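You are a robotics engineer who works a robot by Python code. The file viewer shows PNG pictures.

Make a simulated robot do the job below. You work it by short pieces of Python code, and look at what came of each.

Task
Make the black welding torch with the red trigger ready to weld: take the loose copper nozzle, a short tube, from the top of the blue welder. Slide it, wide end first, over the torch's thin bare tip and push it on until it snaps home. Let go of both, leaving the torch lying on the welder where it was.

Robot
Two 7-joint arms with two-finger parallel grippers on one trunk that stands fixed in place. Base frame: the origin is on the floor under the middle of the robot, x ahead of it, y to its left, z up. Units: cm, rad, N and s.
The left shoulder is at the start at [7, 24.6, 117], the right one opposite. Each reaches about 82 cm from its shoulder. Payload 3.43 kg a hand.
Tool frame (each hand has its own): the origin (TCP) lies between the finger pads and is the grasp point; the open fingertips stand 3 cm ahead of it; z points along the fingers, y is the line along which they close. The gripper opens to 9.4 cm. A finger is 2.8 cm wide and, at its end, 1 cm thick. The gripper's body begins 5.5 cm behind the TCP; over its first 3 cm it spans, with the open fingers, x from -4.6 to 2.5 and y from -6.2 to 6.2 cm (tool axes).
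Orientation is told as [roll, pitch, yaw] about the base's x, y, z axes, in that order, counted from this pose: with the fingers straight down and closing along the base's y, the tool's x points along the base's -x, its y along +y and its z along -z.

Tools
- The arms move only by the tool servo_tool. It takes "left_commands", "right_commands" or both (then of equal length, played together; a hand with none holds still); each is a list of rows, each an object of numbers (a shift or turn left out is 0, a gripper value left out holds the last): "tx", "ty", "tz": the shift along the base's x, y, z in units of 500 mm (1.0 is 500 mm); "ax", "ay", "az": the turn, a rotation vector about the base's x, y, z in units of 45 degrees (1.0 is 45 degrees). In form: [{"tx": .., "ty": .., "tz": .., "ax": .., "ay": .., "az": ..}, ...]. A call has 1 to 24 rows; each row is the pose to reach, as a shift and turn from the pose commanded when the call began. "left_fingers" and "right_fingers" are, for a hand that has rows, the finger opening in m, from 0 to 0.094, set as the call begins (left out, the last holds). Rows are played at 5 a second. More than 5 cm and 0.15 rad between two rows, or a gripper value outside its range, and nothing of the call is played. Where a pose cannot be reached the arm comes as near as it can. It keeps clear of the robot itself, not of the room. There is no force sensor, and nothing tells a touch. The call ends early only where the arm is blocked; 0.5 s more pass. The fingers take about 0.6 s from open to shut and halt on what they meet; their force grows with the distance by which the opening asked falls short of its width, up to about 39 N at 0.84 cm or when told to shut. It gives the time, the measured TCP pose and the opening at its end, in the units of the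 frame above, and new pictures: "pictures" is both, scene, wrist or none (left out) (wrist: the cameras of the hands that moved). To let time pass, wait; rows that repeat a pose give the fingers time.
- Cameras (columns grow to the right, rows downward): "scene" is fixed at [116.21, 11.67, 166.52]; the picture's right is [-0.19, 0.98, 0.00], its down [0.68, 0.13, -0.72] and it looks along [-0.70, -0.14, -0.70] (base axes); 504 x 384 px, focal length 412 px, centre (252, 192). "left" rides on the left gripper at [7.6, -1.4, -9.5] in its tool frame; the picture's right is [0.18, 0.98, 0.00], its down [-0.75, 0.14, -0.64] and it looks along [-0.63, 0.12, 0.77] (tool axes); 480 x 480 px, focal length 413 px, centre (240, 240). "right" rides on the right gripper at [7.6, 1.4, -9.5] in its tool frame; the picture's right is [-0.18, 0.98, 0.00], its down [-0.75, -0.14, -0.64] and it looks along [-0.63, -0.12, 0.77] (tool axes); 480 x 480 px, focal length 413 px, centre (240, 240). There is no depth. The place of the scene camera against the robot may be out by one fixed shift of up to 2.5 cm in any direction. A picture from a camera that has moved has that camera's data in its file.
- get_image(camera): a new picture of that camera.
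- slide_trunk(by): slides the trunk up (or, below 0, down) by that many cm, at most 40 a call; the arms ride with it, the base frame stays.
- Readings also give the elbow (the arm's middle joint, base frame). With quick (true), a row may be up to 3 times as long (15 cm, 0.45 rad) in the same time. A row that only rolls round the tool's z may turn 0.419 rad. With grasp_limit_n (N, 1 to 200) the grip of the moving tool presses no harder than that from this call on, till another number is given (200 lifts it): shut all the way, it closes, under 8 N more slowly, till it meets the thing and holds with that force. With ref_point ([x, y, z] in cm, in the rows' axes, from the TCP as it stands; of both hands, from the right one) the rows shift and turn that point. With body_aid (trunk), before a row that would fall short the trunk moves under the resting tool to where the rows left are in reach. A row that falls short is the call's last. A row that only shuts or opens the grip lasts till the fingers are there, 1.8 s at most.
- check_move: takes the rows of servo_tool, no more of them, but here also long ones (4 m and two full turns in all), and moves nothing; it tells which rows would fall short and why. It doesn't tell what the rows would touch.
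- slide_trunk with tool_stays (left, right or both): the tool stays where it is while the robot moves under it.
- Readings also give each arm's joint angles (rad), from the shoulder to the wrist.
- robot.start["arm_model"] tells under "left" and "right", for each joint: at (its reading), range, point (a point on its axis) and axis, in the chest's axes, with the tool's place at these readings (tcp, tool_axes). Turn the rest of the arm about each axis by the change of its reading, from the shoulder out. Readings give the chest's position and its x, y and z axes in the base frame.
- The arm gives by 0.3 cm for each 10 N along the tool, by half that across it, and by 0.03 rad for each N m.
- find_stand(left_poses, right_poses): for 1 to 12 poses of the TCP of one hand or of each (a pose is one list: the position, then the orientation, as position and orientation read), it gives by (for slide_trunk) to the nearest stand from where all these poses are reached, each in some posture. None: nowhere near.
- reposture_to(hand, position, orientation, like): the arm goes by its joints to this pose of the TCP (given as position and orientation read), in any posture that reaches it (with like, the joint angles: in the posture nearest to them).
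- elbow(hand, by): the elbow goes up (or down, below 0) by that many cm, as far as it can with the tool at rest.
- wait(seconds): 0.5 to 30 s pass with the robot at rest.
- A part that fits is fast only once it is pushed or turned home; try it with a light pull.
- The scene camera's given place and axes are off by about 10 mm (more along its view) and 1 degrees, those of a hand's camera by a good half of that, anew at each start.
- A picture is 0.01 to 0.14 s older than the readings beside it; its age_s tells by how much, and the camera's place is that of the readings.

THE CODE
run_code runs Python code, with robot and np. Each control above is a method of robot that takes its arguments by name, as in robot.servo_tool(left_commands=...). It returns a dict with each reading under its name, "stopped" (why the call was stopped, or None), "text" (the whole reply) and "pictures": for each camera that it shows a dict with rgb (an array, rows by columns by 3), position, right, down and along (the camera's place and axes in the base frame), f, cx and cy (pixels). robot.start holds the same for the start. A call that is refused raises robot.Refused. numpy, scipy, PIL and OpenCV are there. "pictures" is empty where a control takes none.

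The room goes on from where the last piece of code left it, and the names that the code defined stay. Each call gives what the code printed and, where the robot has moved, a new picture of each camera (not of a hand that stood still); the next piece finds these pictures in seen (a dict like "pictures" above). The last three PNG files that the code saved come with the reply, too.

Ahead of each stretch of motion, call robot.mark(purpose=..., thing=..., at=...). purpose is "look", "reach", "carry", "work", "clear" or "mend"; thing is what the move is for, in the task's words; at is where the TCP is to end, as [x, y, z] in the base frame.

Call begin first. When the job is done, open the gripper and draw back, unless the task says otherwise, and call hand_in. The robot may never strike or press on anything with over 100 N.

Request:
begin()

```text
The code runs in /workdir/runs/start0.
t: 0.0
left_position: [53.82, 20.6, 127.66]
left_orientation: [-0.001, 0.001, -0.003]
left_gripper_width: 9.4
left_joint angles: [2.697, 0.201, 0.424, 1.154, 0.316, -2.007, 0.956]
left_elbow: [22.01, 29.49, 142.05]
right_position: [37.74, -19.54, 131.66]
right_orientation: [0.001, 0.001, 0.0]
right_gripper_width: 9.4
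right_joint angles: [2.96, 0.644, 0.85, 1.695, 0.243, -2.258, 1.573]
right_elbow: [13.07, -40.49, 140.43]
trunk travel left (down, up): [-75.0, 9.0]
chest position: [0.0, 0.01, 116.97]
chest axes: [[1.0, -0.0004, -0.0001], [0.0004, 1.0, 0.0], [0.0001, 0.0, 1.0]]
at 0 s; pictures: scene, right, left
```

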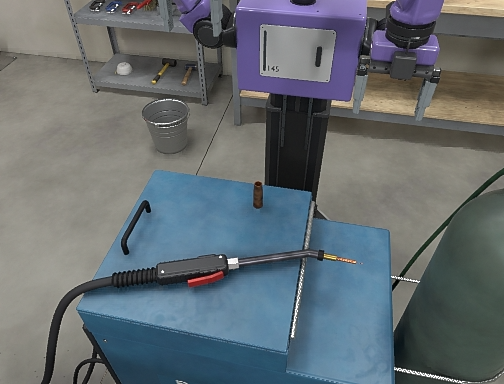

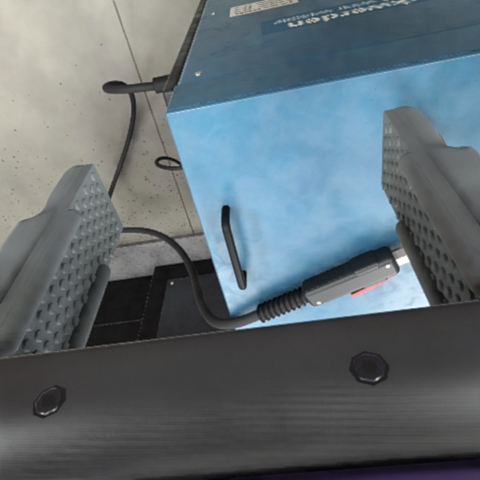

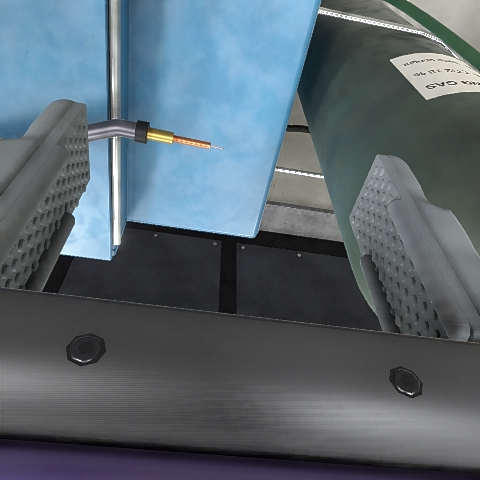

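```python
import numpy as np, cv2
from PIL import Image
S=robot.start
print(S.keys())
for k,v in S.items():
    if k not in('pictures',): print(k, v)
for c,p in S['pictures'].items():
    print(c,{k:(v if k!='rgb' else v.shape) for k,v in p.items()})
def crop(p,x0,y0,x1,y1,s,name):
    im=Image.fromarray(p['rgb'][y0:y1,x0:x1].astype(np.uint8)).resize(((x1-x0)*s,(y1-y0)*s),Image.BICUBIC)
    im.save(name)
crop(S['pictures']['scene'],100,160,400,320,4,'a.png')
crop(S['pictures']['left'],60,90,260,190,6,'b.png')
crop(S['pictures']['scene'],235,170,285,220,16,'c.png')
```

```text
dict_keys(['stopped', 'text', 't', 'left_position', 'left_orientation', 'left_gripper_width', 'left_joint angles', 'left_elbow', 'right_position', 'right_orientation', 'right_gripper_width', 'right_joint angles', 'right_elbow', 'trunk travel left (down, up)', 'chest position', 'chest axes', 'pictures', 'arm_model'])
stopped None
text t: 0.0
left_position: [53.82, 20.6, 127.66]
left_orientation: [-0.001, 0.001, -0.003]
left_gripper_width: 9.4
left_joint angles: [2.697, 0.201, 0.424, 1.154, 0.316, -2.007, 0.956]
left_elbow: [22.01, 29.49, 142.05]
right_position: [37.74, -19.54, 131.66]
right_orientation: [0.001, 0.001, 0.0]
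right_gripper_width: 9.4
right_joint angles: [2.96, 0.644, 0.85, 1.695, 0.243, -2.258, 1.573]
right_elbow: [13.07, -40.49, 140.43]
trunk travel left (down, up): [-75.0, 9.0]
chest position: [0.0, 0.01, 116.97]
chest axes: [[1.0, -0.0004, -0.0001], [0.0004, 1.0, 0.0], [0.0001, 0.0, 1.0]]
t 0.0
left_position [53.82, 20.6, 127.66]
left_orientation [-0.001, 0.001, -0.003]
left_gripper_width 9.4
left_joint angles [2.697, 0.201, 0.424, 1.154, 0.316, -2.007, 0.956]
left_elbow [22.01, 29.49, 142.05]
right_position [37.74, -19.54, 131.66]
right_orientation [0.001, 0.001, 0.0]
right_gripper_width 9.4
right_joint angles [2.96, 0.644, 0.85, 1.695, 0.243, -2.258, 1.573]
right_elbow [13.07, -40.49, 140.43]
trunk travel left (down, up) [-75.0, 9.0]
chest position [0.0, 0.01, 116.97]
chest axes [[1.0, -0.0004, -0.0001], [0.0004, 1.0, 0.0], [0.0001, 0.0, 1.0]]
arm_model {'left': {'at': [2.69601, 0.20089, 0.42342, 1.15296, 0.31573, -2.00695, 0.95627], 'range': [[-1.15192, 2.96706], [-0.40143, 2.56563], [-2.56563, 2.56563], [0.03491, 2.51327], [-2.86234, 2.86234], [-2.86234, 2.86234], [-3.00197, 3.00197]], 'point': [[6.99, 17.71, 0.01], [6.99, 24.63, 0.01], [10.65, 26.36, 7.69], [21.76, 29.22, 24.66], [32.1, 27.17, 28.17], [53.83, 20.64, 29.7], [53.83, 20.64, 24.2]], 'axis': [[0.0, -1.0, 0.0], [-0.9024, 0.0, 0.4309], [-0.4223, -0.1996, -0.8842], [0.2924, 0.8933, -0.3413], [-0.9555, 0.2871, -0.0674], [-0.7085, -0.4988, 0.4993], [-0.001, -0.0004, 1.0]], 'slides': [False, False, False, False, False, False, False], 'tcp': [53.85, 20.65, 10.7], 'tool_axes': [[-1.0, 0.0011, -0.001], [0.0011, 1.0, 0.0004], [0.001, 0.0004, -1.0]]}, 'right': {'at': [2.96008, 0.64472, 0.85032, 1.69489, 0.24312, -2.25776, 1.57237], 'range': [[-1.15192, 2.96706], [-0.40143, 2.56563], [-2.56563, 2.56563], [0.03491, 2.51327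], [-2.86234, 2.86234], [-2.86234, 2.86234], [-3.00197, 3.00197]], 'point': [[6.99, -17.7, 0.01], [6.99, -24.62, 0.01], [8.24, -29.85, 6.84], [13.33, -40.25, 23.73], [21.59, -34.62, 28.58], [37.67, -19.37, 33.71], [37.67, -19.37, 28.21]], 'axis': [[0.0, -1.0, 0.0], [0.9836, 0.0, -0.1804], [0.1442, -0.601, 0.7861], [-0.6676, 0.5273, 0.5256], [0.707, 0.6703, 0.2254], [0.866, 0.0009, -0.5], [0.0002, -0.0001, -1.0]], 'slides': [False, False, False, False, False, False, False], 'tcp': [37.67, -19.38, 14.71], 'tool_axes': [[-1.0, 0.0004, -0.0002], [0.0004, 1.0, -0.0001], [0.0002, -0.0001, -1.0]]}}
scene {'position': array([116.21,  11.67, 166.52]), 'right': array([-0.1938,  0.981 ,  0.    ]), 'down': array([ 0.6827,  0.1348, -0.7182]), 'along': array([-0.7046, -0.1392, -0.6959]), 'f': 412.1, 'cx': 252.0, 'cy': 192.0, 'age_s': 0.138, 'rgb': (384, 504, 3)}
right {'position': array([ 30.11, -17.88, 141.1 ]), 'right': array([1.858e-01, 9.826e-01, 2.000e-04]), 'down': array([ 0.754 , -0.1427,  0.6412]), 'along': array([ 0.6301, -0.119 , -0.7673]), 'f': 412.7, 'cx': 240.0, 'cy': 240.0, 'age_s': 0.108, 'rgb': (480, 480, 3)}
left {'position': array([ 46.07,  19.16, 137.13]), 'right': array([-0.1824,  0.9833,  0.    ]), 'down': array([0.753 , 0.1397, 0.6431]), 'along': array([ 0.6323,  0.1173, -0.7658]), 'f': 412.7, 'cx': 240.0, 'cy': 240.0, 'age_s': 0.109, 'rgb': (480, 480, 3)}
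at 0 s; pictures: a.png, b.png, c.png
```

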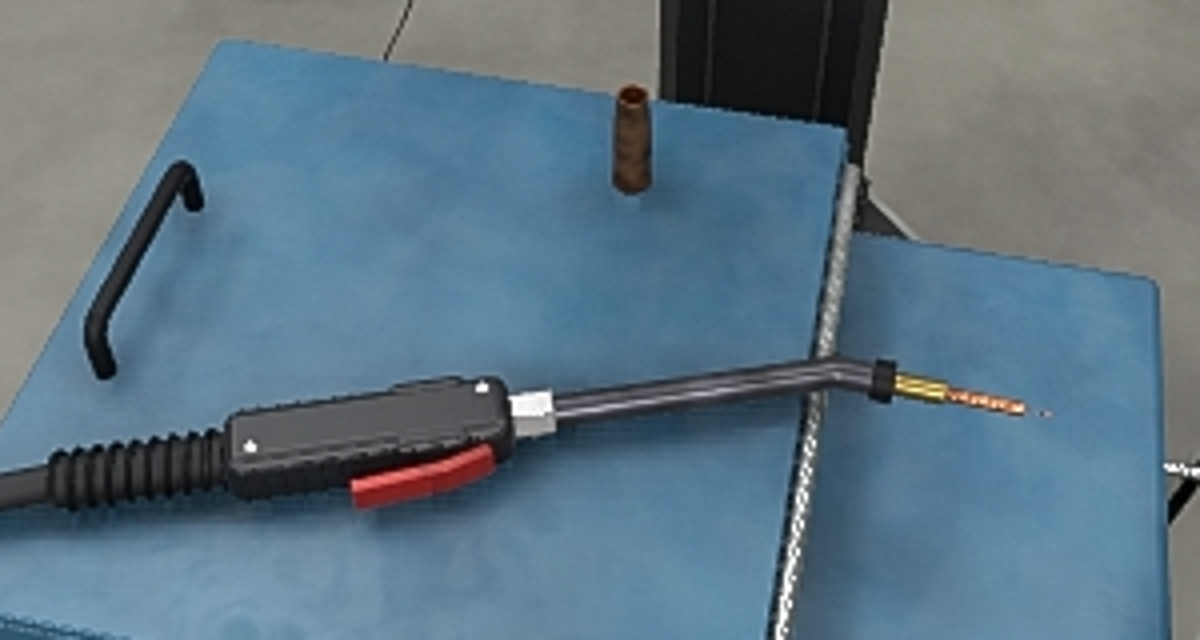

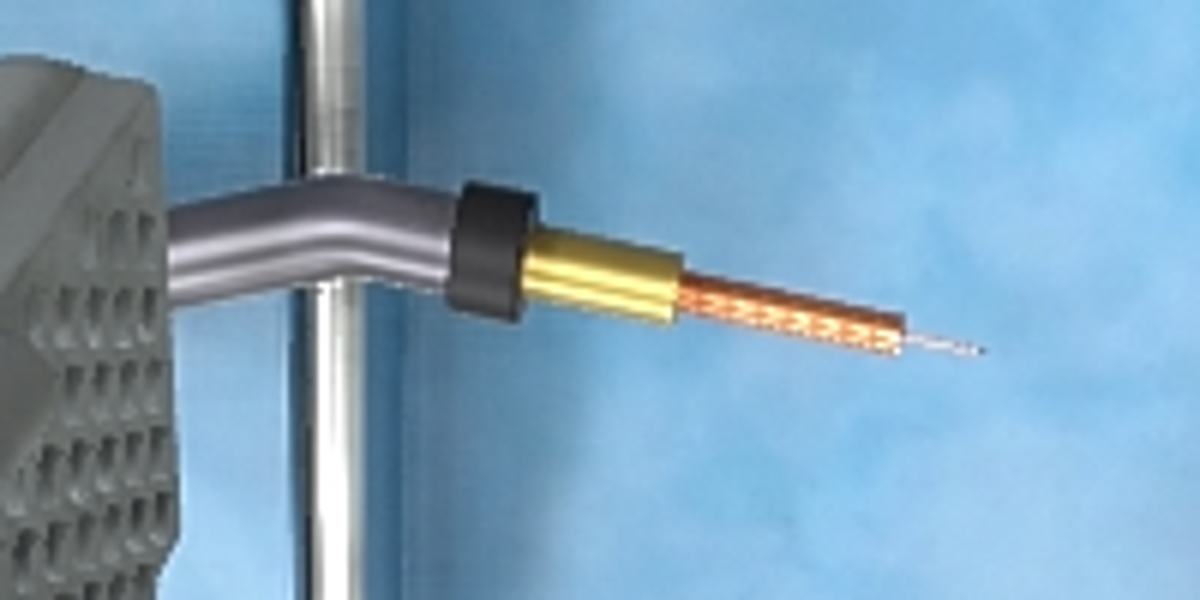

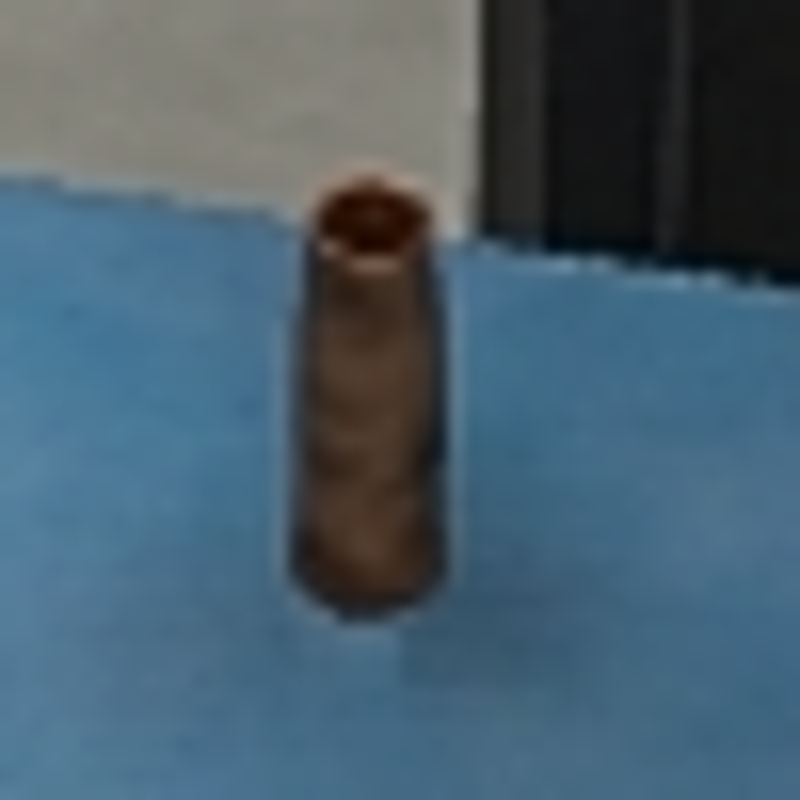

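```python
def ray(p,u,v):
    d=np.array(p['along'])+np.array(p['right'])*(u-p['cx'])/p['f']+np.array(p['down'])*(v-p['cy'])/p['f']
    return np.array(p['position'],float), d/np.linalg.norm(d)
def tri(*rs):
    A=np.zeros((3,3));b=np.zeros(3)
    for o,d in rs:
        M=np.eye(3)-np.outer(d,d);A+=M;b+=M@o
    X=np.linalg.solve(A,b)
    return X,[float(np.linalg.norm(np.cross(X-o,d))) for o,d in rs]
def proj(p,X):
    d=np.array(X)-p['position'];z=d@p['along']
    return np.array([p['cx']+p['f']*(d@p['right'])/z,p['cy']+p['f']*(d@p['down'])/z])
def onz(p,u,v,z):
    o,d=ray(p,u,v);return o+d*(z-o[2])/d[2]
np.set_printoptions(precision=2,suppress=True)
P0=S['pictures'];sc,L,Rr=P0['scene'],P0['left'],P0['right']
def a(x,y):return (100+x/4,160+y/4)
def b(x,y):return (60+x/6,90+y/6)
for n,s,l in [('wire',(1048,414),(985,351)),('tipend',(1024,408),(903,335)),('brassend',(948,392),(680,289)),('collar',(883,381),(490,252)),('bend',(835,371),(335,228))]:
    print(n,tri(ray(sc,*a(*s)),ray(L,*b(*l))))
crop(Rr,200,180,440,340,5,'a.png')
crop(sc,60,160,400,384,4,'b.png')
crop(L,0,0,340,300,3,'c.png')
```

```text
wire (array([ 65.12,  22.23, 100.82]), [1.1281733445022173, 1.1281733445022166])
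tipend (array([ 65.03,  20.97, 100.94]), [1.2200613843314496, 1.2200613843314567])
brassend (array([ 64.78,  17.35, 101.09]), [1.1666164200717524, 1.1666164200717484])
collar (array([ 64.67,  14.29, 101.1 ]), [1.0617531814309626, 1.0617531814309624])
bend (array([ 64.6 ,  11.95, 101.29]), [1.034852331414298, 1.0348523314142997])
at 0 s; pictures: a.png, b.png, c.png
```

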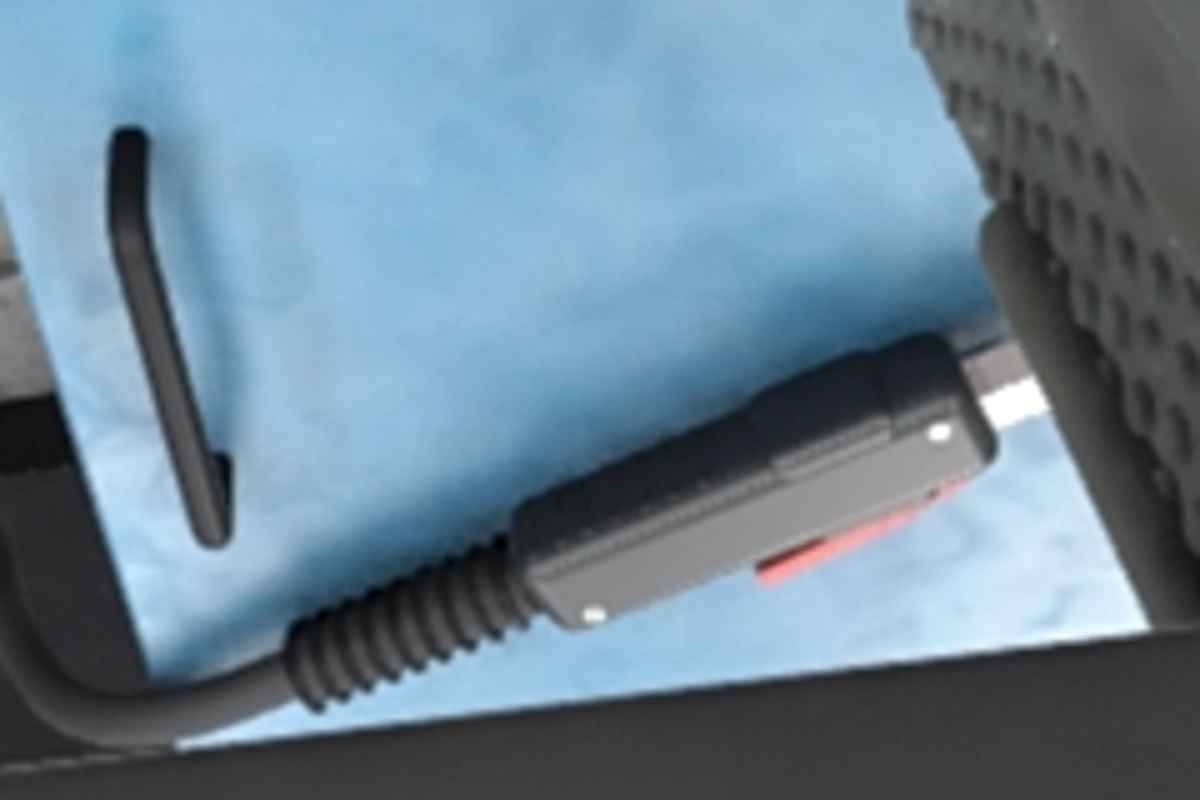

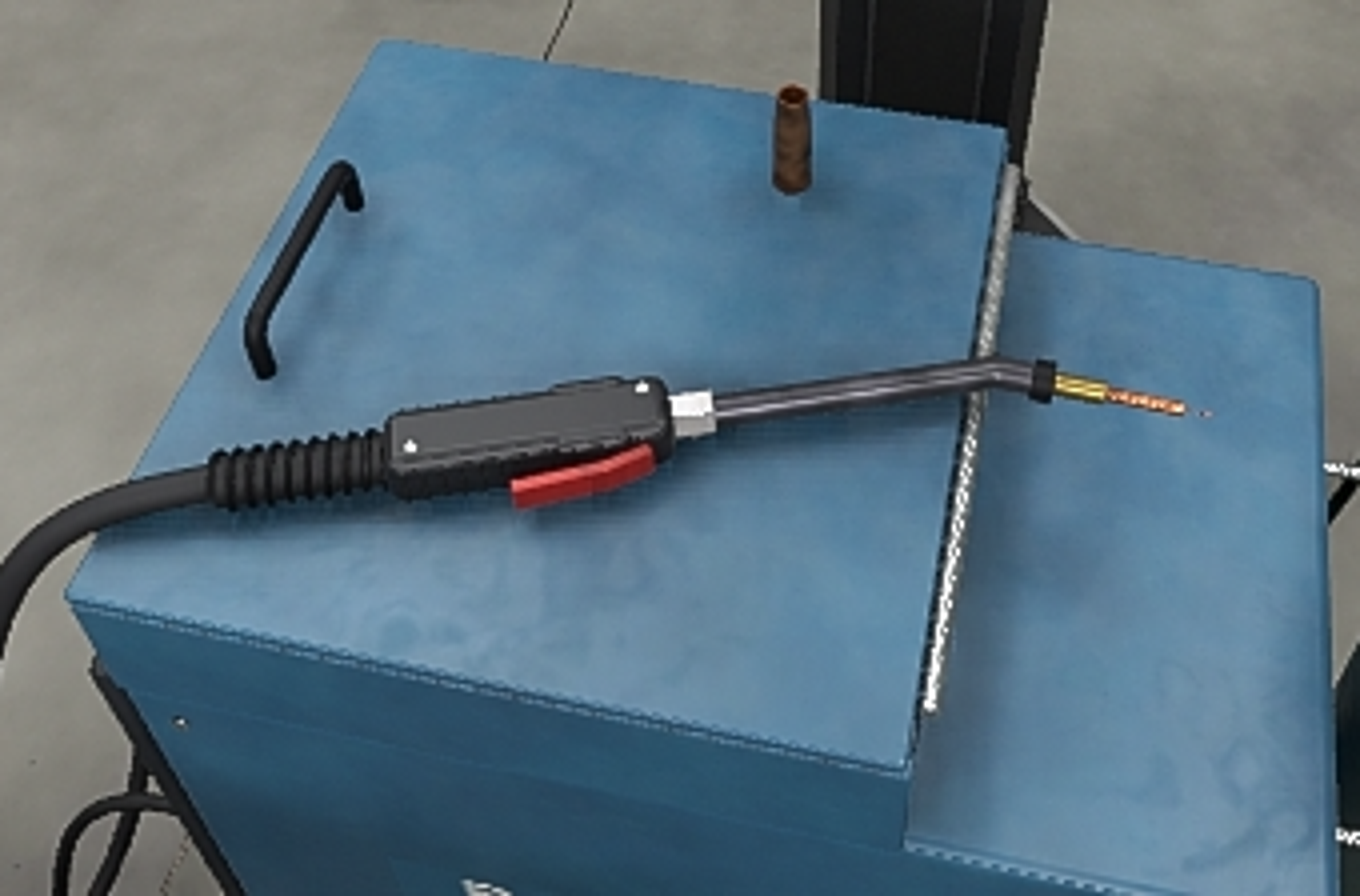

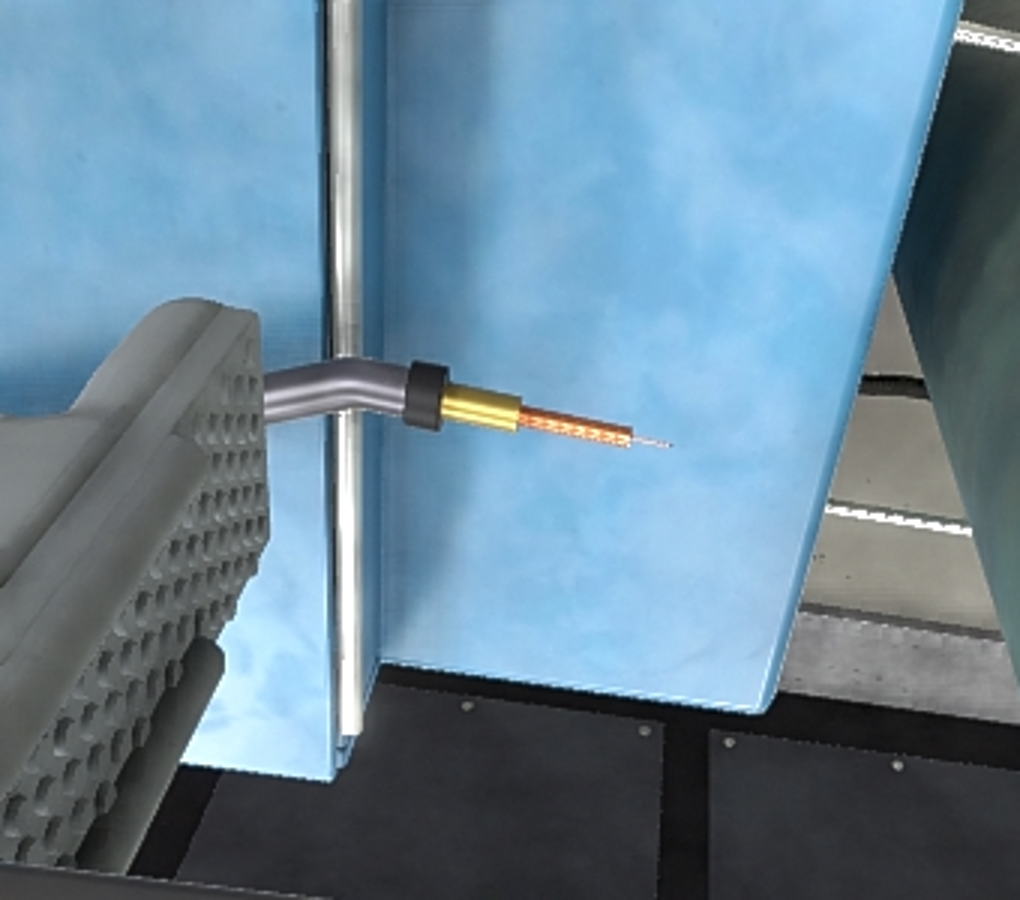

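```python
crop(sc,340,0,460,130,8,'a.png')
crop(sc,370,140,504,384,4,'b.png')
crop(Rr,100,0,480,340,3,'c.png')
from scipy.spatial.transform import Rotation as Rot
R0=np.diag([-1.,1,-1])
def Rof(o): return Rot.from_euler('xyz',o).as_matrix()@R0
pl=np.array(S['left_position']);Rl=Rof(S['left_orientation'])
for y in(-5.2,5.2):
    print(proj(sc,pl+Rl@[0,y,3]),proj(L,pl+Rl@[1.4,np.sign(y)*4.7,3]),proj(L,pl+Rl@[-1.4,np.sign(y)*4.7,3]))
```

```text
[341.43 123.62] [103.36 123.96] [105.22 195.89]
[402.35 130.5 ] [380.84 171.47] [351.98 233.11]
at 0 s; pictures: a.png, b.png, c.png
```

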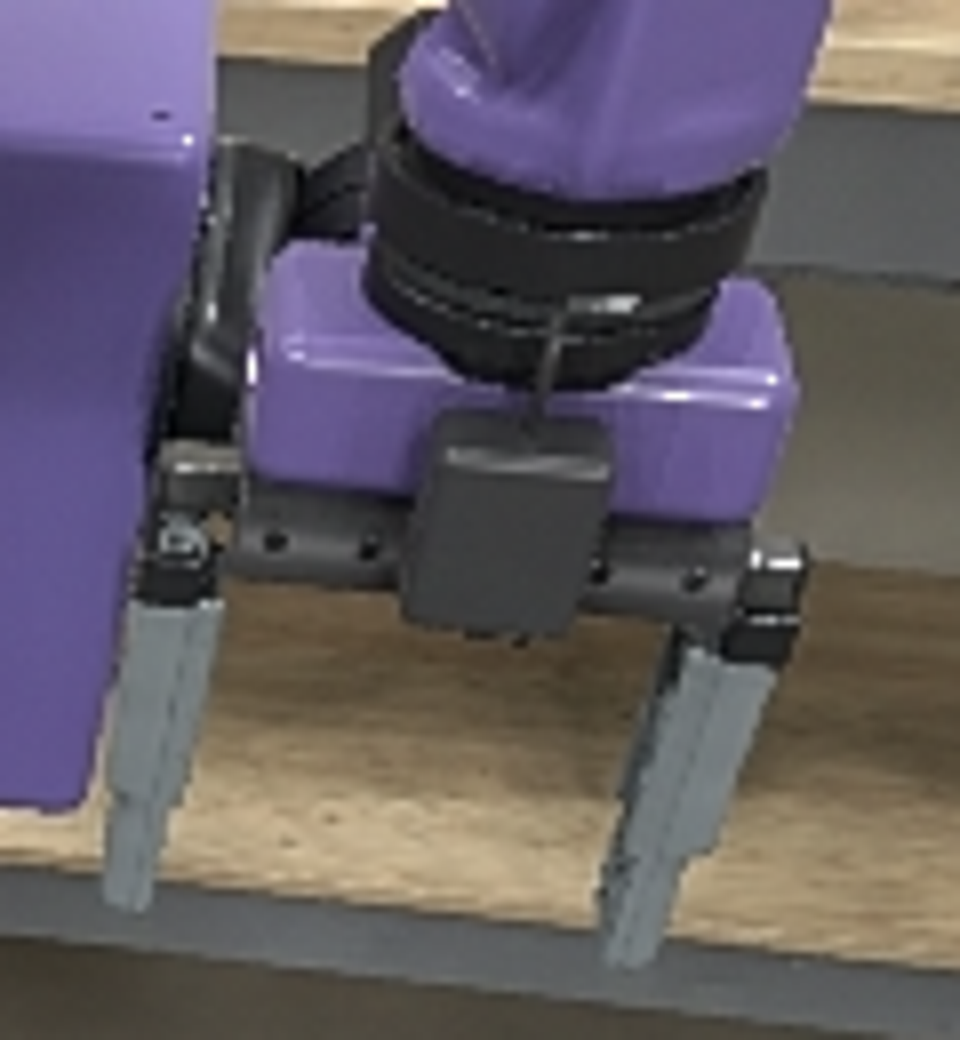

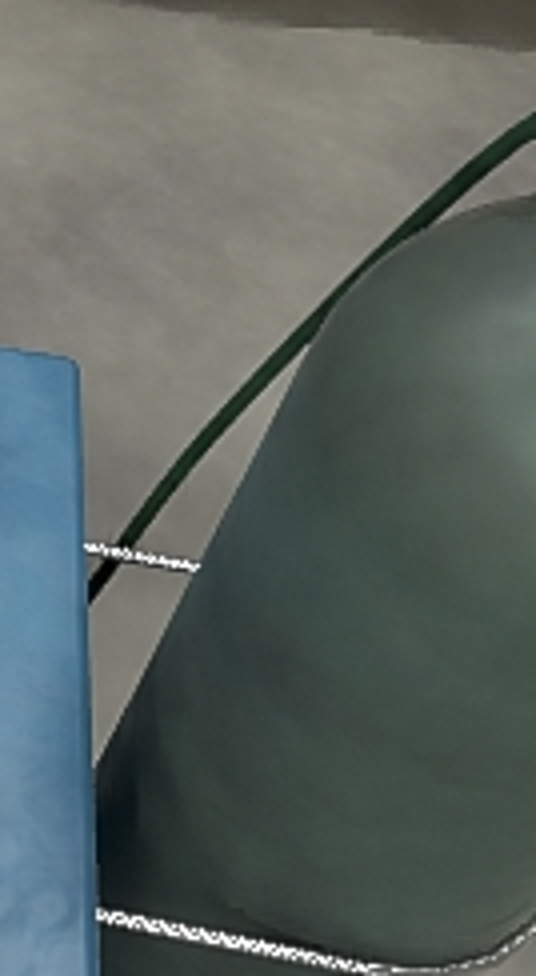

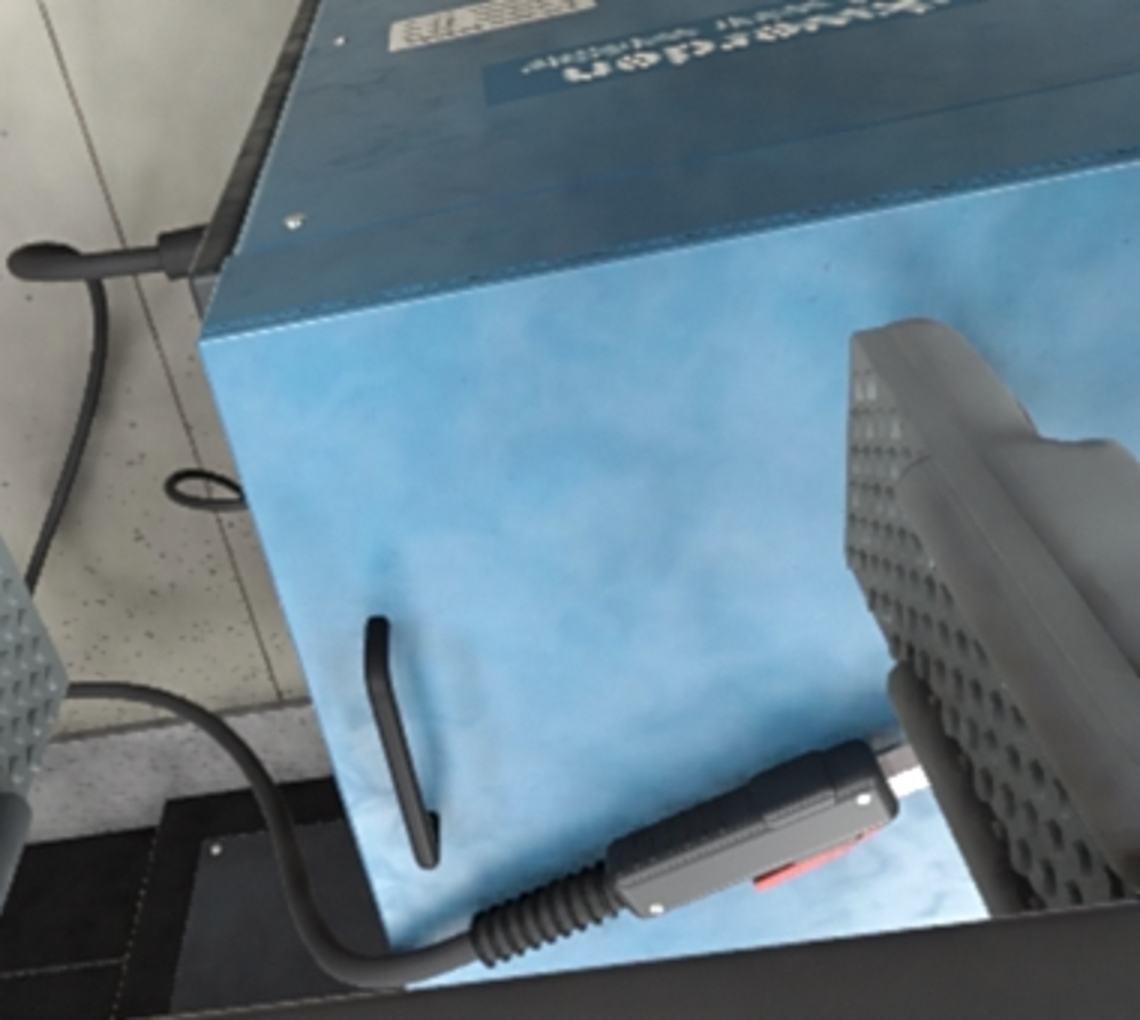

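```python
from scipy.optimize import least_squares
def camR(p):
    M=np.array([p['right'],p['down'],p['along']],float).T
    U,_,Vt=np.linalg.svd(M);return U@Vt
def corr(p,d):
    R=camR(p);R2=R@Rot.from_rotvec(d[3:]).as_matrix()
    q=dict(p);q['position']=np.array(p['position'])+R@d[:3];q['right'],q['down'],q['along']=R2.T
    return q
V={'s0':('scene',sc),'l0':('left',L),'r0':('right',Rr)}
def s4(x,y):return (60+x/4,160+y/4)
def r5(x,y):return (200+x/5,180+y/5)
def r3(x,y):return (100+x/3,y/3)
def l3(x,y):return (x/3,y/3)
OBS={
'wire':{'s0':a(1050,414),'l0':b(985,351)},
'tipend':{'s0':a(1024,408),'l0':b(903,335)},
'brassend':{'s0':a(948,392),'l0':b(680,289)},
'collar':{'s0':a(883,381),'l0':b(490,252)},
'cFL':{'s0':s4(906,768),'l0':l3(333,780)},
'stepF':{'s0':s4(907,843),'l0':l3(381,662)},
'rodF':{'s0':s4(931,710),'l0':l3(352,733)},
'screw1':{'s0':s4(410,446),'r0':r5(595,613)},
'screw2':{'s0':s4(642,386),'r0':r5(938,431)},
'cNR':{'s0':s4(382,41),'r0':r3(201,343)},
'hN':{'s0':s4(354,204),'r0':r5(130,140)},
'trig':{'s0':s4(514,487),'r0':r5(760,579)},
}
KNOWN=[('s0',pl+Rl@[-1.2,-5.25,3],(355.9,113.5),1.5),('s0',pl+Rl@[-1.2,5.25,3],(418.5,120.6),1.5)]
def BA(OBS,KNOWN,extra=None,verbose=True):
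    names=list(OBS)
    X0=[tri(*[ray(V[k][1],*uv) for k,uv in OBS[n].items()])[0] for n in names]
    idx={'scene':0,'left':6,'right':12}
    def cams(x): return {k:corr(p,x[idx[c]:idx[c]+6]) for k,(c,p) in V.items()}
    def res(x):
        C=cams(x);r=[]
        r+=list(x[0:3]/1.6)+list(x[3:6]/0.012)
        for i in(6,12): r+=list(x[i:i+3]/0.4)+list(x[i+3:i+6]/0.007)
        X=dict(zip(names,x[18:].reshape(-1,3)))
        for n in names:
            for k,uv in OBS[n].items(): r+=list((proj(C[k],X[n])-uv)/(0.6 if k[0]=='s' else 0.8))
        for k,Xk,uv,s in KNOWN: r+=list((proj(C[k],Xk)-uv)/s)
        if extra: r+=list(extra(X,C))
        return np.array(r)
    s=least_squares(res,np.r_[np.zeros(18),np.ravel(X0)],x_scale='jac')
    x=s.x;C=cams(x);X=dict(zip(names,x[18:].reshape(-1,3)))
    sd=np.sqrt(np.diag(np.linalg.inv(s.jac.T@s.jac)))
    if verbose:
        print('cost',s.cost)
        for c,i in idx.items(): print(c,x[i:i+3],np.degrees(x[i+3:i+6]),'sd',sd[i:i+3],np.degrees(sd[i+3:i+6]))
        for j,n in enumerate(names): print(n,X[n],'sd',sd[18+3*j:21+3*j],{k:np.round(proj(C[k],X[n])-uv,1).tolist() for k,uv in OBS[n].items()})
    return {c:x[i:i+6] for c,i in idx.items()},C,X
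ex=lambda X,C:[(X['cFL'][2]-X['cNR'][2])/0.1,(X['screw1'][2]-X['screw2'][2])/0.15,(X['hN'][2]-X['cNR'][2])/0.3]
D,C,X=BA(OBS,KNOWN,ex)
zt=X['cNR'][2]
for n,uv in dict(cNL=s4(1006,128),cFR=s4(66,595),noz=(235+368/16,170+567/16)).items(): print(n,onz(C['s0'],*uv,zt))
nb=onz(C['s0'],235+368/16,170+567/16,zt)
print(tri(ray(C['s0'],235+372/16,170+218/16),(nb,np.array([0,0,1.]))))
print('diam',155/16/412*((nb-C['s0']['position'])@C['s0']['along']))
for n,uv in dict(nut=s4(692,413),n1=s4(720,408),n2=s4(900,384),bend=s4(995,371)).items(): print(n,onz(C['s0'],*uv,X['collar'][2]))
print(onz(C['s0'],*s4(1318,280),X['stepF'][2]))
```

```text
cost 4.968503826362919
scene [-1.23  1.99  0.53] [-0.23 -0.84 -0.25] sd [0.63 0.73 0.86] [0.53 0.39 0.39]
left [0.16 0.12 0.21] [-0.18  0.12  0.04] sd [0.28 0.34 0.37] [0.35 0.33 0.35]
right [-0.11 -0.08  0.04] [ 0.06 -0.17  0.17] sd [0.36 0.35 0.36] [0.36 0.34 0.34]
wire [66.42 21.48 98.53] sd [0.35 0.27 0.49] {'s0': [0.6, 0.1], 'l0': [-0.5, -0.1]}
tipend [66.36 20.12 98.58] sd [0.35 0.27 0.49] {'s0': [-0.0, -0.0], 'l0': [0.0, 0.0]}
brassend [66.17 16.35 98.64] sd [0.34 0.25 0.5 ] {'s0': [-0.4, -0.1], 'l0': [0.4, 0.1]}
collar [66.1  13.18 98.59] sd [0.34 0.24 0.51] {'s0': [-0.3, -0.1], 'l0': [0.3, 0.1]}
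cFL [86.16  9.47 96.89] sd [0.49 0.29 0.55] {'s0': [-0.1, -0.1], 'l0': [0.1, 0.1]}
stepF [85.83  9.89 88.63] sd [0.5  0.31 0.68] {'s0': [-0.1, -0.0], 'l0': [0.2, 0.0]}
rodF [83.33 10.21 96.73] sd [0.46 0.28 0.56] {'s0': [0.3, 0.1], 'l0': [-0.4, -0.1]}
screw1 [ 77.25 -15.36 100.4 ] sd [0.53 0.41 0.5 ] {'s0': [0.3, 0.1], 'r0': [-0.4, 0.1]}
screw2 [ 71.67  -5.69 100.37] sd [0.48 0.34 0.49] {'s0': [0.1, -0.1], 'r0': [-0.1, 0.1]}
cNR [ 46.79 -29.46  96.9 ] sd [0.43 0.49 0.55] {'s0': [-0.2, -0.1], 'r0': [0.1, -0.1]}
hN [ 60.38 -25.72  97.01] sd [0.48 0.46 0.53] {'s0': [0.0, 0.1], 'r0': [-0.0, -0.1]}
trig [ 77.8 -10.3  99.4] sd [0.53 0.38 0.52] {'s0': [-0.2, -0.0], 'r0': [0.3, -0.1]}
cNL [46.8   9.52 96.9 ]
cFR [ 85.97 -29.36  96.9 ]
noz [53.61 -1.95 96.9 ]
(array([ 53.61,  -1.93, 103.71]), [0.01683302085781778, 0.01683302085781473])
diam 2.20841034278849
nut [71.5  -3.34 98.59]
n1 [70.94 -2.07 98.59]
n2 [67.73  6.33 98.59]
bend [65.98 10.85 98.59]
[47.52 29.13 88.63]
at 0 s; pictures: none, as the robot has not moved
```

```python
def line2(c,uv):
    o,d=ray(c,*uv);return o[:2],d[:2]/np.linalg.norm(d[:2])
ls=[line2(C['s0'],(370+95/4,140+765/4)),line2(C['s0'],(370+310/4,140+345/4)),line2(C['l0'],(298,90)),line2(C['l0'],(345,240))]
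for o,d in ls: print(o,d,'y at x=66',o[1]+d[1]*(66.4-o[0])/d[0])
for r in(9,10,11.5):
    (o1,d1),(o2,d2)=ls[0],ls[2]
    n1=np.array([d1[1],-d1[0]]);n1*=np.sign(n1[1]);n2=np.array([d2[1],-d2[0]]);n2*=np.sign(n2[1])
    c=np.linalg.solve([n1,n2],[n1@o1+r,n2@o2+r]);print(r,c)
    o,d=ray(C['s0'],370+310/4,140+345/4);t=((c-o[:2])@d[:2])/(d[:2]@d[:2]);print(' shoulder',o+t*d)
def rpy(R): return Rot.from_matrix(R@R0.T).as_euler('xyz')
def frame(z,x):
    z=np.array(z,float);z/=np.linalg.norm(z);x=np.array(x,float);x-=z*(x@z);x/=np.linalg.norm(x);return np.array([x,np.cross(z,x),z]).T
def Rpick(beta,phi):
    b_,f=np.radians([beta,phi]);return frame([np.sin(b_)*np.cos(f),np.sin(b_)*np.sin(f),-np.cos(b_)],[0,0,-1])
def Rput(beta,ax,roll=0):
    ax=np.array(ax,float)/np.linalg.norm(ax);b_=np.radians(beta)
    dn=np.array([0,0,-1.]);dn-=ax*(dn@ax);dn/=np.linalg.norm(dn);dn=Rot.from_rotvec(ax*np.radians(roll)).apply(dn)
    return frame(-ax*np.cos(b_)+dn*np.sin(b_),-ax)
def row(p0,Ra,p,R):
    t=(np.array(p)-p0)/50;w=Rot.from_matrix(R@Ra.T).as_rotvec()/(np.pi/4)
    return dict(tx=float(t[0]),ty=float(t[1]),tz=float(t[2]),ax=float(w[0]),ay=float(w[1]),az=float(w[2]))
axis=np.array([0.035,1,0])
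for beta in(65,75):
  for phi in(0,-25):
    Rp=Rpick(beta,phi);g=np.array([53.6,-1.95,100.6])
    for roll in (0,-20):
        Rq=Rput(beta,axis,roll)
        rows=[row(pl,Rl,g-Rp[:,2]*8+[0,0,6],Rp),row(pl,Rl,g,Rp),row(pl,Rl,g+[0,0,10],Rp),row(pl,Rl,[66.6,26.5,101],Rq),row(pl,Rl,[66.2,17.5,98.6],Rq)]
        r=robot.check_move(left_commands=rows);print(beta,phi,roll,Rq[:,2],r['text'])
```

```text
[117.43  10.66] [-0.92  0.39] y at x=66 32.5083448245077
[117.43  10.66] [-0.92  0.4 ] y at x=66 32.90614003157061
[46.27 19.36] [0.85 0.53] y at x=66 31.815300809994618
[46.27 19.36] [0.85 0.53] y at x=66 32.03289373140784
9 [66.3  42.34]
 shoulder [ 62.86  34.45 108.58]
10 [66.22 43.46]
 shoulder [ 62.38  34.66 108.08]
11.5 [66.09 45.15]
 shoulder [ 61.66  34.97 107.34]
65 0 0 [-0.01 -0.42 -0.91] every row is in reach
65 0 -20 [ 0.3  -0.43 -0.85] every row is in reach
65 -25 0 [-0.01 -0.42 -0.91] every row is in reach
65 -25 -20 [ 0.3  -0.43 -0.85] every row is in reach
75 0 0 [-0.01 -0.26 -0.97] every row is in reach
75 0 -20 [ 0.32 -0.27 -0.91] every row is in reach
75 -25 0 [-0.01 -0.26 -0.97] every row is in reach
75 -25 -20 [ 0.32 -0.27 -0.91] every row is in reach
at 0 s; pictures: scene
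```

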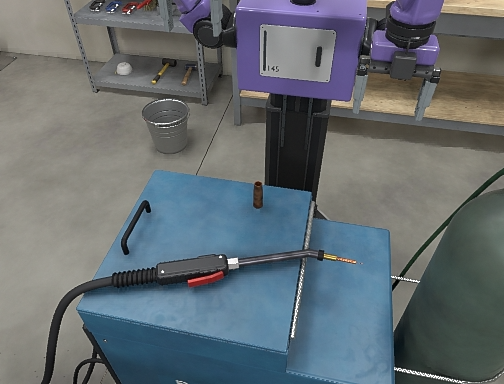

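```python
from scipy.spatial.transform import Slerp, RotationSpline
from scipy.interpolate import CubicSpline, PchipInterpolator
cmd={'left':[pl.copy(),Rl.copy()],'right':[np.array(S['right_position']),Rof(S['right_orientation'])]}
def path(hand,wps,n=None,step=3.6,astep=0.115,ease=True):
    ps=[cmd[hand][0]]+[np.array(w[0],float) for w in wps];Rs=[cmd[hand][1]]+[w[1] for w in wps]
    seg=[max(np.linalg.norm(ps[i+1]-ps[i])/step,Rot.from_matrix(Rs[i+1]@Rs[i].T).magnitude()/astep,1e-3) for i in range(len(wps))]
    t=np.r_[0,np.cumsum(seg)]
    if n is None: n=int(max(2,np.ceil(t[-1]+(1 if ease else 0))))
    u=np.arange(1,n+1)/n
    if ease:
        w=np.ones(n)
        if n>=4: w[0]=w[-1]=0.5
        u=np.cumsum(w)/w.sum()
    fp=PchipInterpolator(t,np.array(ps)) if len(ps)>2 else (lambda s:ps[0]+(ps[1]-ps[0])*s/t[-1])
    fr=Slerp(t,Rot.from_matrix(np.array(Rs)))
    return [(fp(min(s,t[-1])),fr(min(s,t[-1])).as_matrix()) for s in u*t[-1]]
def rows_of(hand,poses): return [row(cmd[hand][0],cmd[hand][1],p,R) for p,R in poses]
LOG=[]
def go(left=None,right=None,**kw):
    global last
    if left: kw['left_commands']=rows_of('left',left)
    if right: kw['right_commands']=rows_of('right',right)
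    r=robot.servo_tool(**kw);last=r;LOG.append(r)
    for h,ps in(('left',left),('right',right)):
        if ps: cmd[h]=[np.array(ps[-1][0]),ps[-1][1]]
    print(r['text'])
    for h in cmd:
        p=np.array(r[h+'_position']);R=Rof(r[h+'_orientation'])
        print(h,'err',p-cmd[h][0],'deg',np.degrees(Rot.from_matrix(R@cmd[h][1].T).as_rotvec()))
    return r
W1=([44,2,110],Rpick(38,0))
ps=path('left',[W1]);print(len(ps))
print(robot.check_move(left_commands=rows_of('left',ps+[([46,-2,101.5],Rpick(80,0)),([53.6,-2,100.3],Rpick(80,0))]))['text'])
robot.mark(purpose='reach',thing='copper nozzle',at=[53.6,-2,100.3])
r=go(left=ps)
```

```text
9
every row is in reach
t: 2.5
left_position: [43.96, 1.95, 109.75]
left_orientation: [0.001, -0.665, 0.005]
left_gripper_width: 9.4
left_joint angles: [2.962, -0.028, 0.764, 2.159, -0.941, -0.696, 1.806]
left_elbow: [14.55, 21.81, 145.12]
right_position: [37.77, -19.53, 131.65]
right_orientation: [0.001, 0.001, 0.0]
right_gripper_width: 9.4
right_joint angles: [2.96, 0.644, 0.85, 1.695, 0.244, -2.258, 1.573]
right_elbow: [13.25, -39.97, 140.74]
left joints allow a turn about the tool's z of: [5.236, -1.222]
trunk travel left (down, up): [-75.0, 9.0]
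chest position: [0.01, 0.02, 116.95]
chest axes: [[1.0, 0.0, -0.0002], [0.0, 1.0, -0.0001], [0.0002, 0.0001, 1.0]]
left err [-0.04 -0.05 -0.25] deg [ 0.05 -0.1   0.32]
right err [ 0.03  0.01 -0.01] deg [0. 0. 0.]
at 2 s; pictures: scene, left
```

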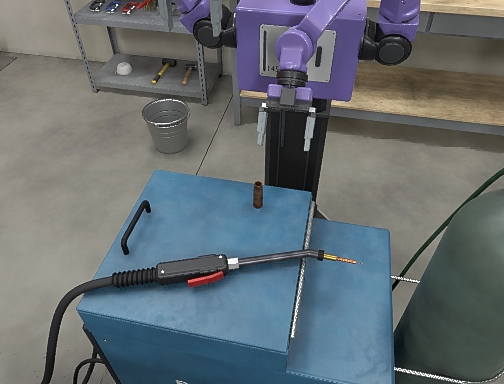

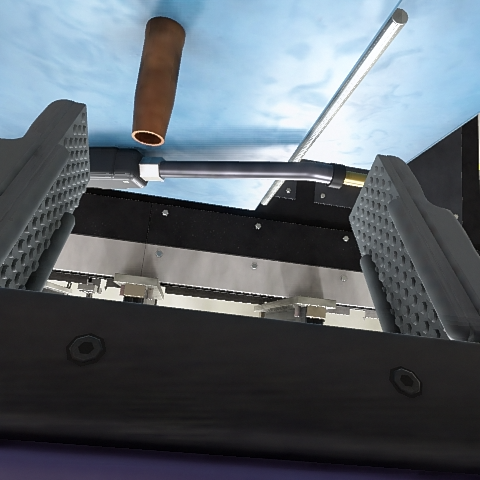

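```python
V['l1']=('left',seen['left']);V['s1']=('scene',seen['scene'])
print({k:v for k,v in seen['left'].items() if k!='rgb'})
crop(seen['left'],100,0,220,200,6,'a.png')
crop(seen['left'],240,130,390,220,8,'b.png')
crop(seen['scene'],245,95,330,155,12,'c.png')
```

```text
{'position': array([ 32.12,   0.41, 112.55]), 'right': array([-0.15,  0.98, -0.11]), 'down': array([0.2 , 0.14, 0.97]), 'along': array([ 0.97,  0.13, -0.21]), 'f': 412.7, 'cx': 240.0, 'cy': 240.0, 'age_s': 0.135}
at 2 s; pictures: a.png, b.png, c.png
```

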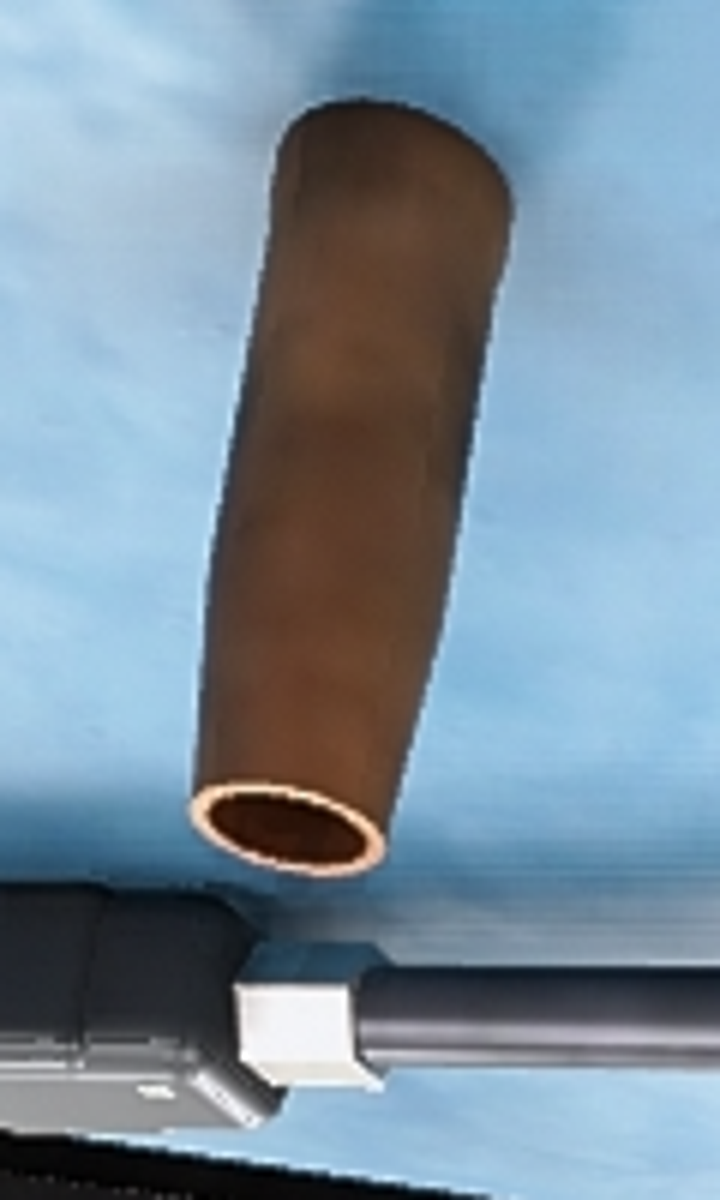

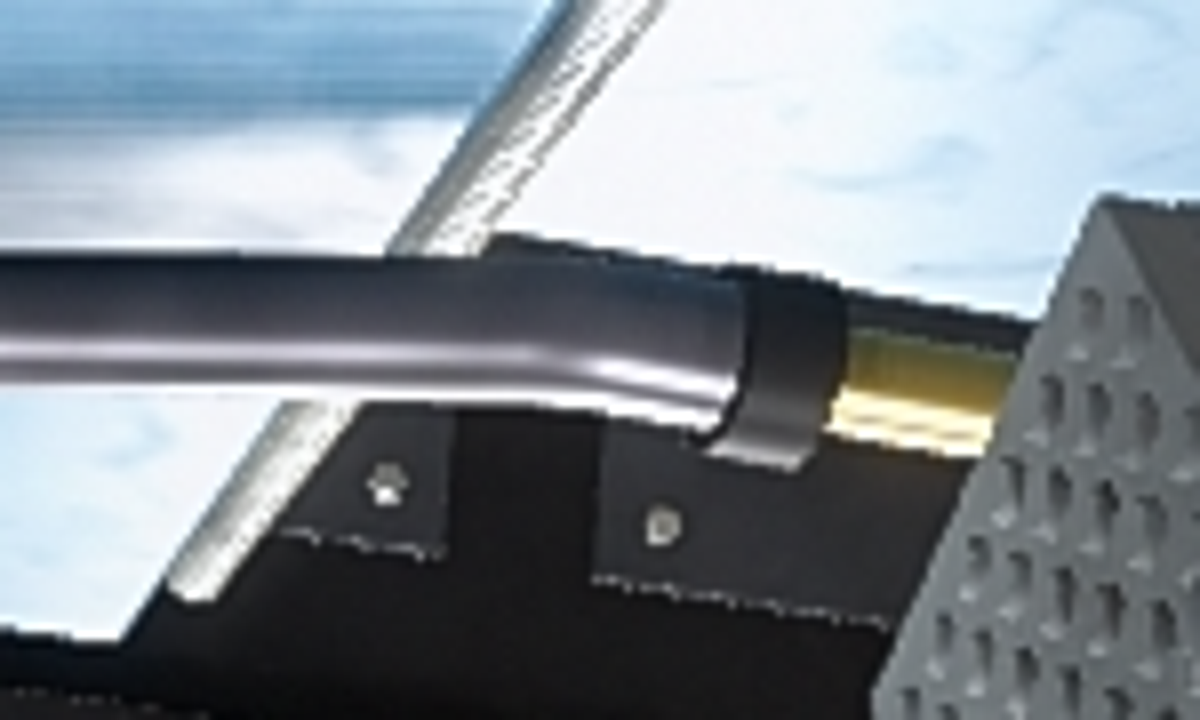

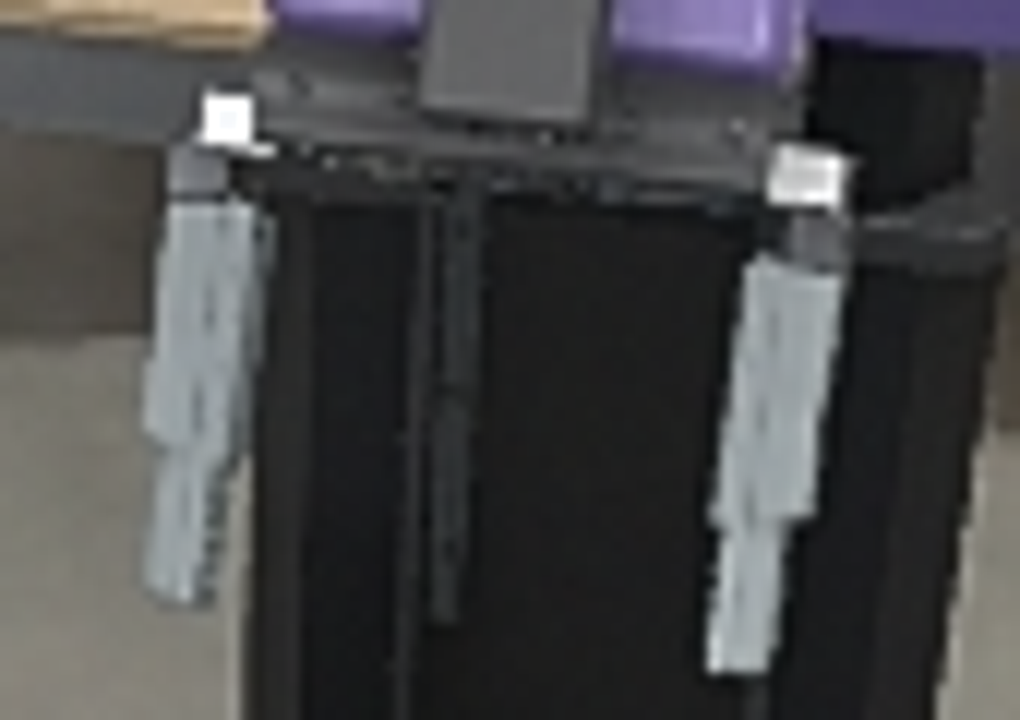

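```python
def c6(x,y):return(100+x/6,y/6)
def c8(x,y):return(240+x/8,130+y/8)
OBS['noztop']={'s0':(235+372/16,170+218/16),'l1':c6(289,829)}
OBS['nozbase']={'s0':(235+368/16,170+567/16),'l1':c6(396,181)}
OBS['screw2']['l1']=c6(157,1090)
OBS['collar']['l1']=c8(775,368)
OBS['rodF']['l1']=c8(192,585)
OBS['cFL']['l1']=c8(120,641)
OBS['nutend']={'s0':s4(716,410),'l1':c6(382,1017)}
p1=np.array(r['left_position']);R1=Rof(r['left_orientation'])
KNOWN+=[('s0',p1+R1@[0,-5.25,3],(245+178/12,95+575/12),1.0),('s0',p1+R1@[0,5.25,3],(245+740/12,95+645/12),1.0)]
ex=lambda X,C:[(X['cFL'][2]-X['cNR'][2])/0.1,(X['screw1'][2]-X['screw2'][2])/0.15,(X['hN'][2]-X['cNR'][2])/0.3,(X['nozbase'][2]-X['cNR'][2])/0.1,*((X['nozbase']-X['noztop'])[:2]/0.03)]
D,C,X=BA(OBS,KNOWN,ex)
for k,Xk,uv,s in KNOWN: print(proj(C[k],Xk)-uv)
```

```text
cost 13.334580356907455
scene [-1.31  1.77 -0.14] [-0.84 -0.86 -0.54] sd [0.5  0.61 0.35] [0.39 0.32 0.32]
left [0.21 0.03 0.54] [-0.17  0.36  0.06] sd [0.18 0.29 0.19] [0.27 0.28 0.24]
right [-0.12 -0.05  0.35] [ 0.09 -0.24  0.02] sd [0.3  0.32 0.33] [0.32 0.29 0.3 ]
wire [66.7  21.76 97.84] sd [0.24 0.19 0.28] {'s0': [0.5, 0.1], 'l0': [-0.5, -0.1]}
tipend [66.64 20.38 97.89] sd [0.23 0.19 0.28] {'s0': [-0.0, -0.0], 'l0': [0.0, 0.0]}
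brassend [66.47 16.57 97.92] sd [0.23 0.19 0.27] {'s0': [-0.4, -0.1], 'l0': [0.3, 0.1]}
collar [66.38 13.42 97.92] sd [0.23 0.18 0.24] {'s0': [0.1, -0.4], 'l0': [0.7, 0.1], 'l1': [-0.7, -0.2]}
cFL [86.68  9.69 96.13] sd [0.24 0.23 0.26] {'s0': [-0.0, -0.1], 'l0': [0.2, 0.2], 'l1': [-0.1, -0.4]}
stepF [86.4  10.13 87.69] sd [0.25 0.26 0.33] {'s0': [-0.2, -0.1], 'l0': [0.3, 0.1]}
rodF [83.82 10.39 95.92] sd [0.24 0.23 0.27] {'s0': [0.1, 0.2], 'l0': [-0.5, -0.3], 'l1': [0.4, 0.2]}
screw1 [ 77.88 -15.46  99.74] sd [0.3  0.22 0.26] {'s0': [0.4, 0.2], 'r0': [-0.5, 0.1]}
screw2 [72.2  -5.67 99.68] sd [0.27 0.18 0.24] {'s0': [0.3, 0.1], 'r0': [-0.0, -0.2], 'l1': [-0.3, 0.3]}
cNR [ 47.24 -29.76  96.11] sd [0.31 0.23 0.24] {'s0': [-0.2, -0.6], 'r0': [0.2, 0.2]}
hN [ 60.97 -25.95  96.21] sd [0.3  0.22 0.28] {'s0': [0.0, 0.1], 'r0': [-0.0, -0.1]}
trig [ 78.4  -10.35  98.75] sd [0.29 0.22 0.28] {'s0': [-0.2, -0.0], 'r0': [0.2, -0.1]}
noztop [ 53.96  -2.   102.92] sd [0.24 0.15 0.22] {'s0': [-0.1, 0.4], 'l1': [-0.2, 0.1]}
nozbase [53.97 -2.   96.14] sd [0.24 0.15 0.23] {'s0': [-0.1, -0.2], 'l1': [0.3, -0.2]}
nutend [71.65 -2.23 98.  ] sd [0.27 0.18 0.25] {'s0': [-0.2, -0.0], 'l1': [0.1, -0.0]}
[-0.1  -1.65]
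[ 0.24 -1.36]
[0.05 1.5 ]
[-0.23  1.58]
at 2 s; pictures: none, as the robot has not moved
```

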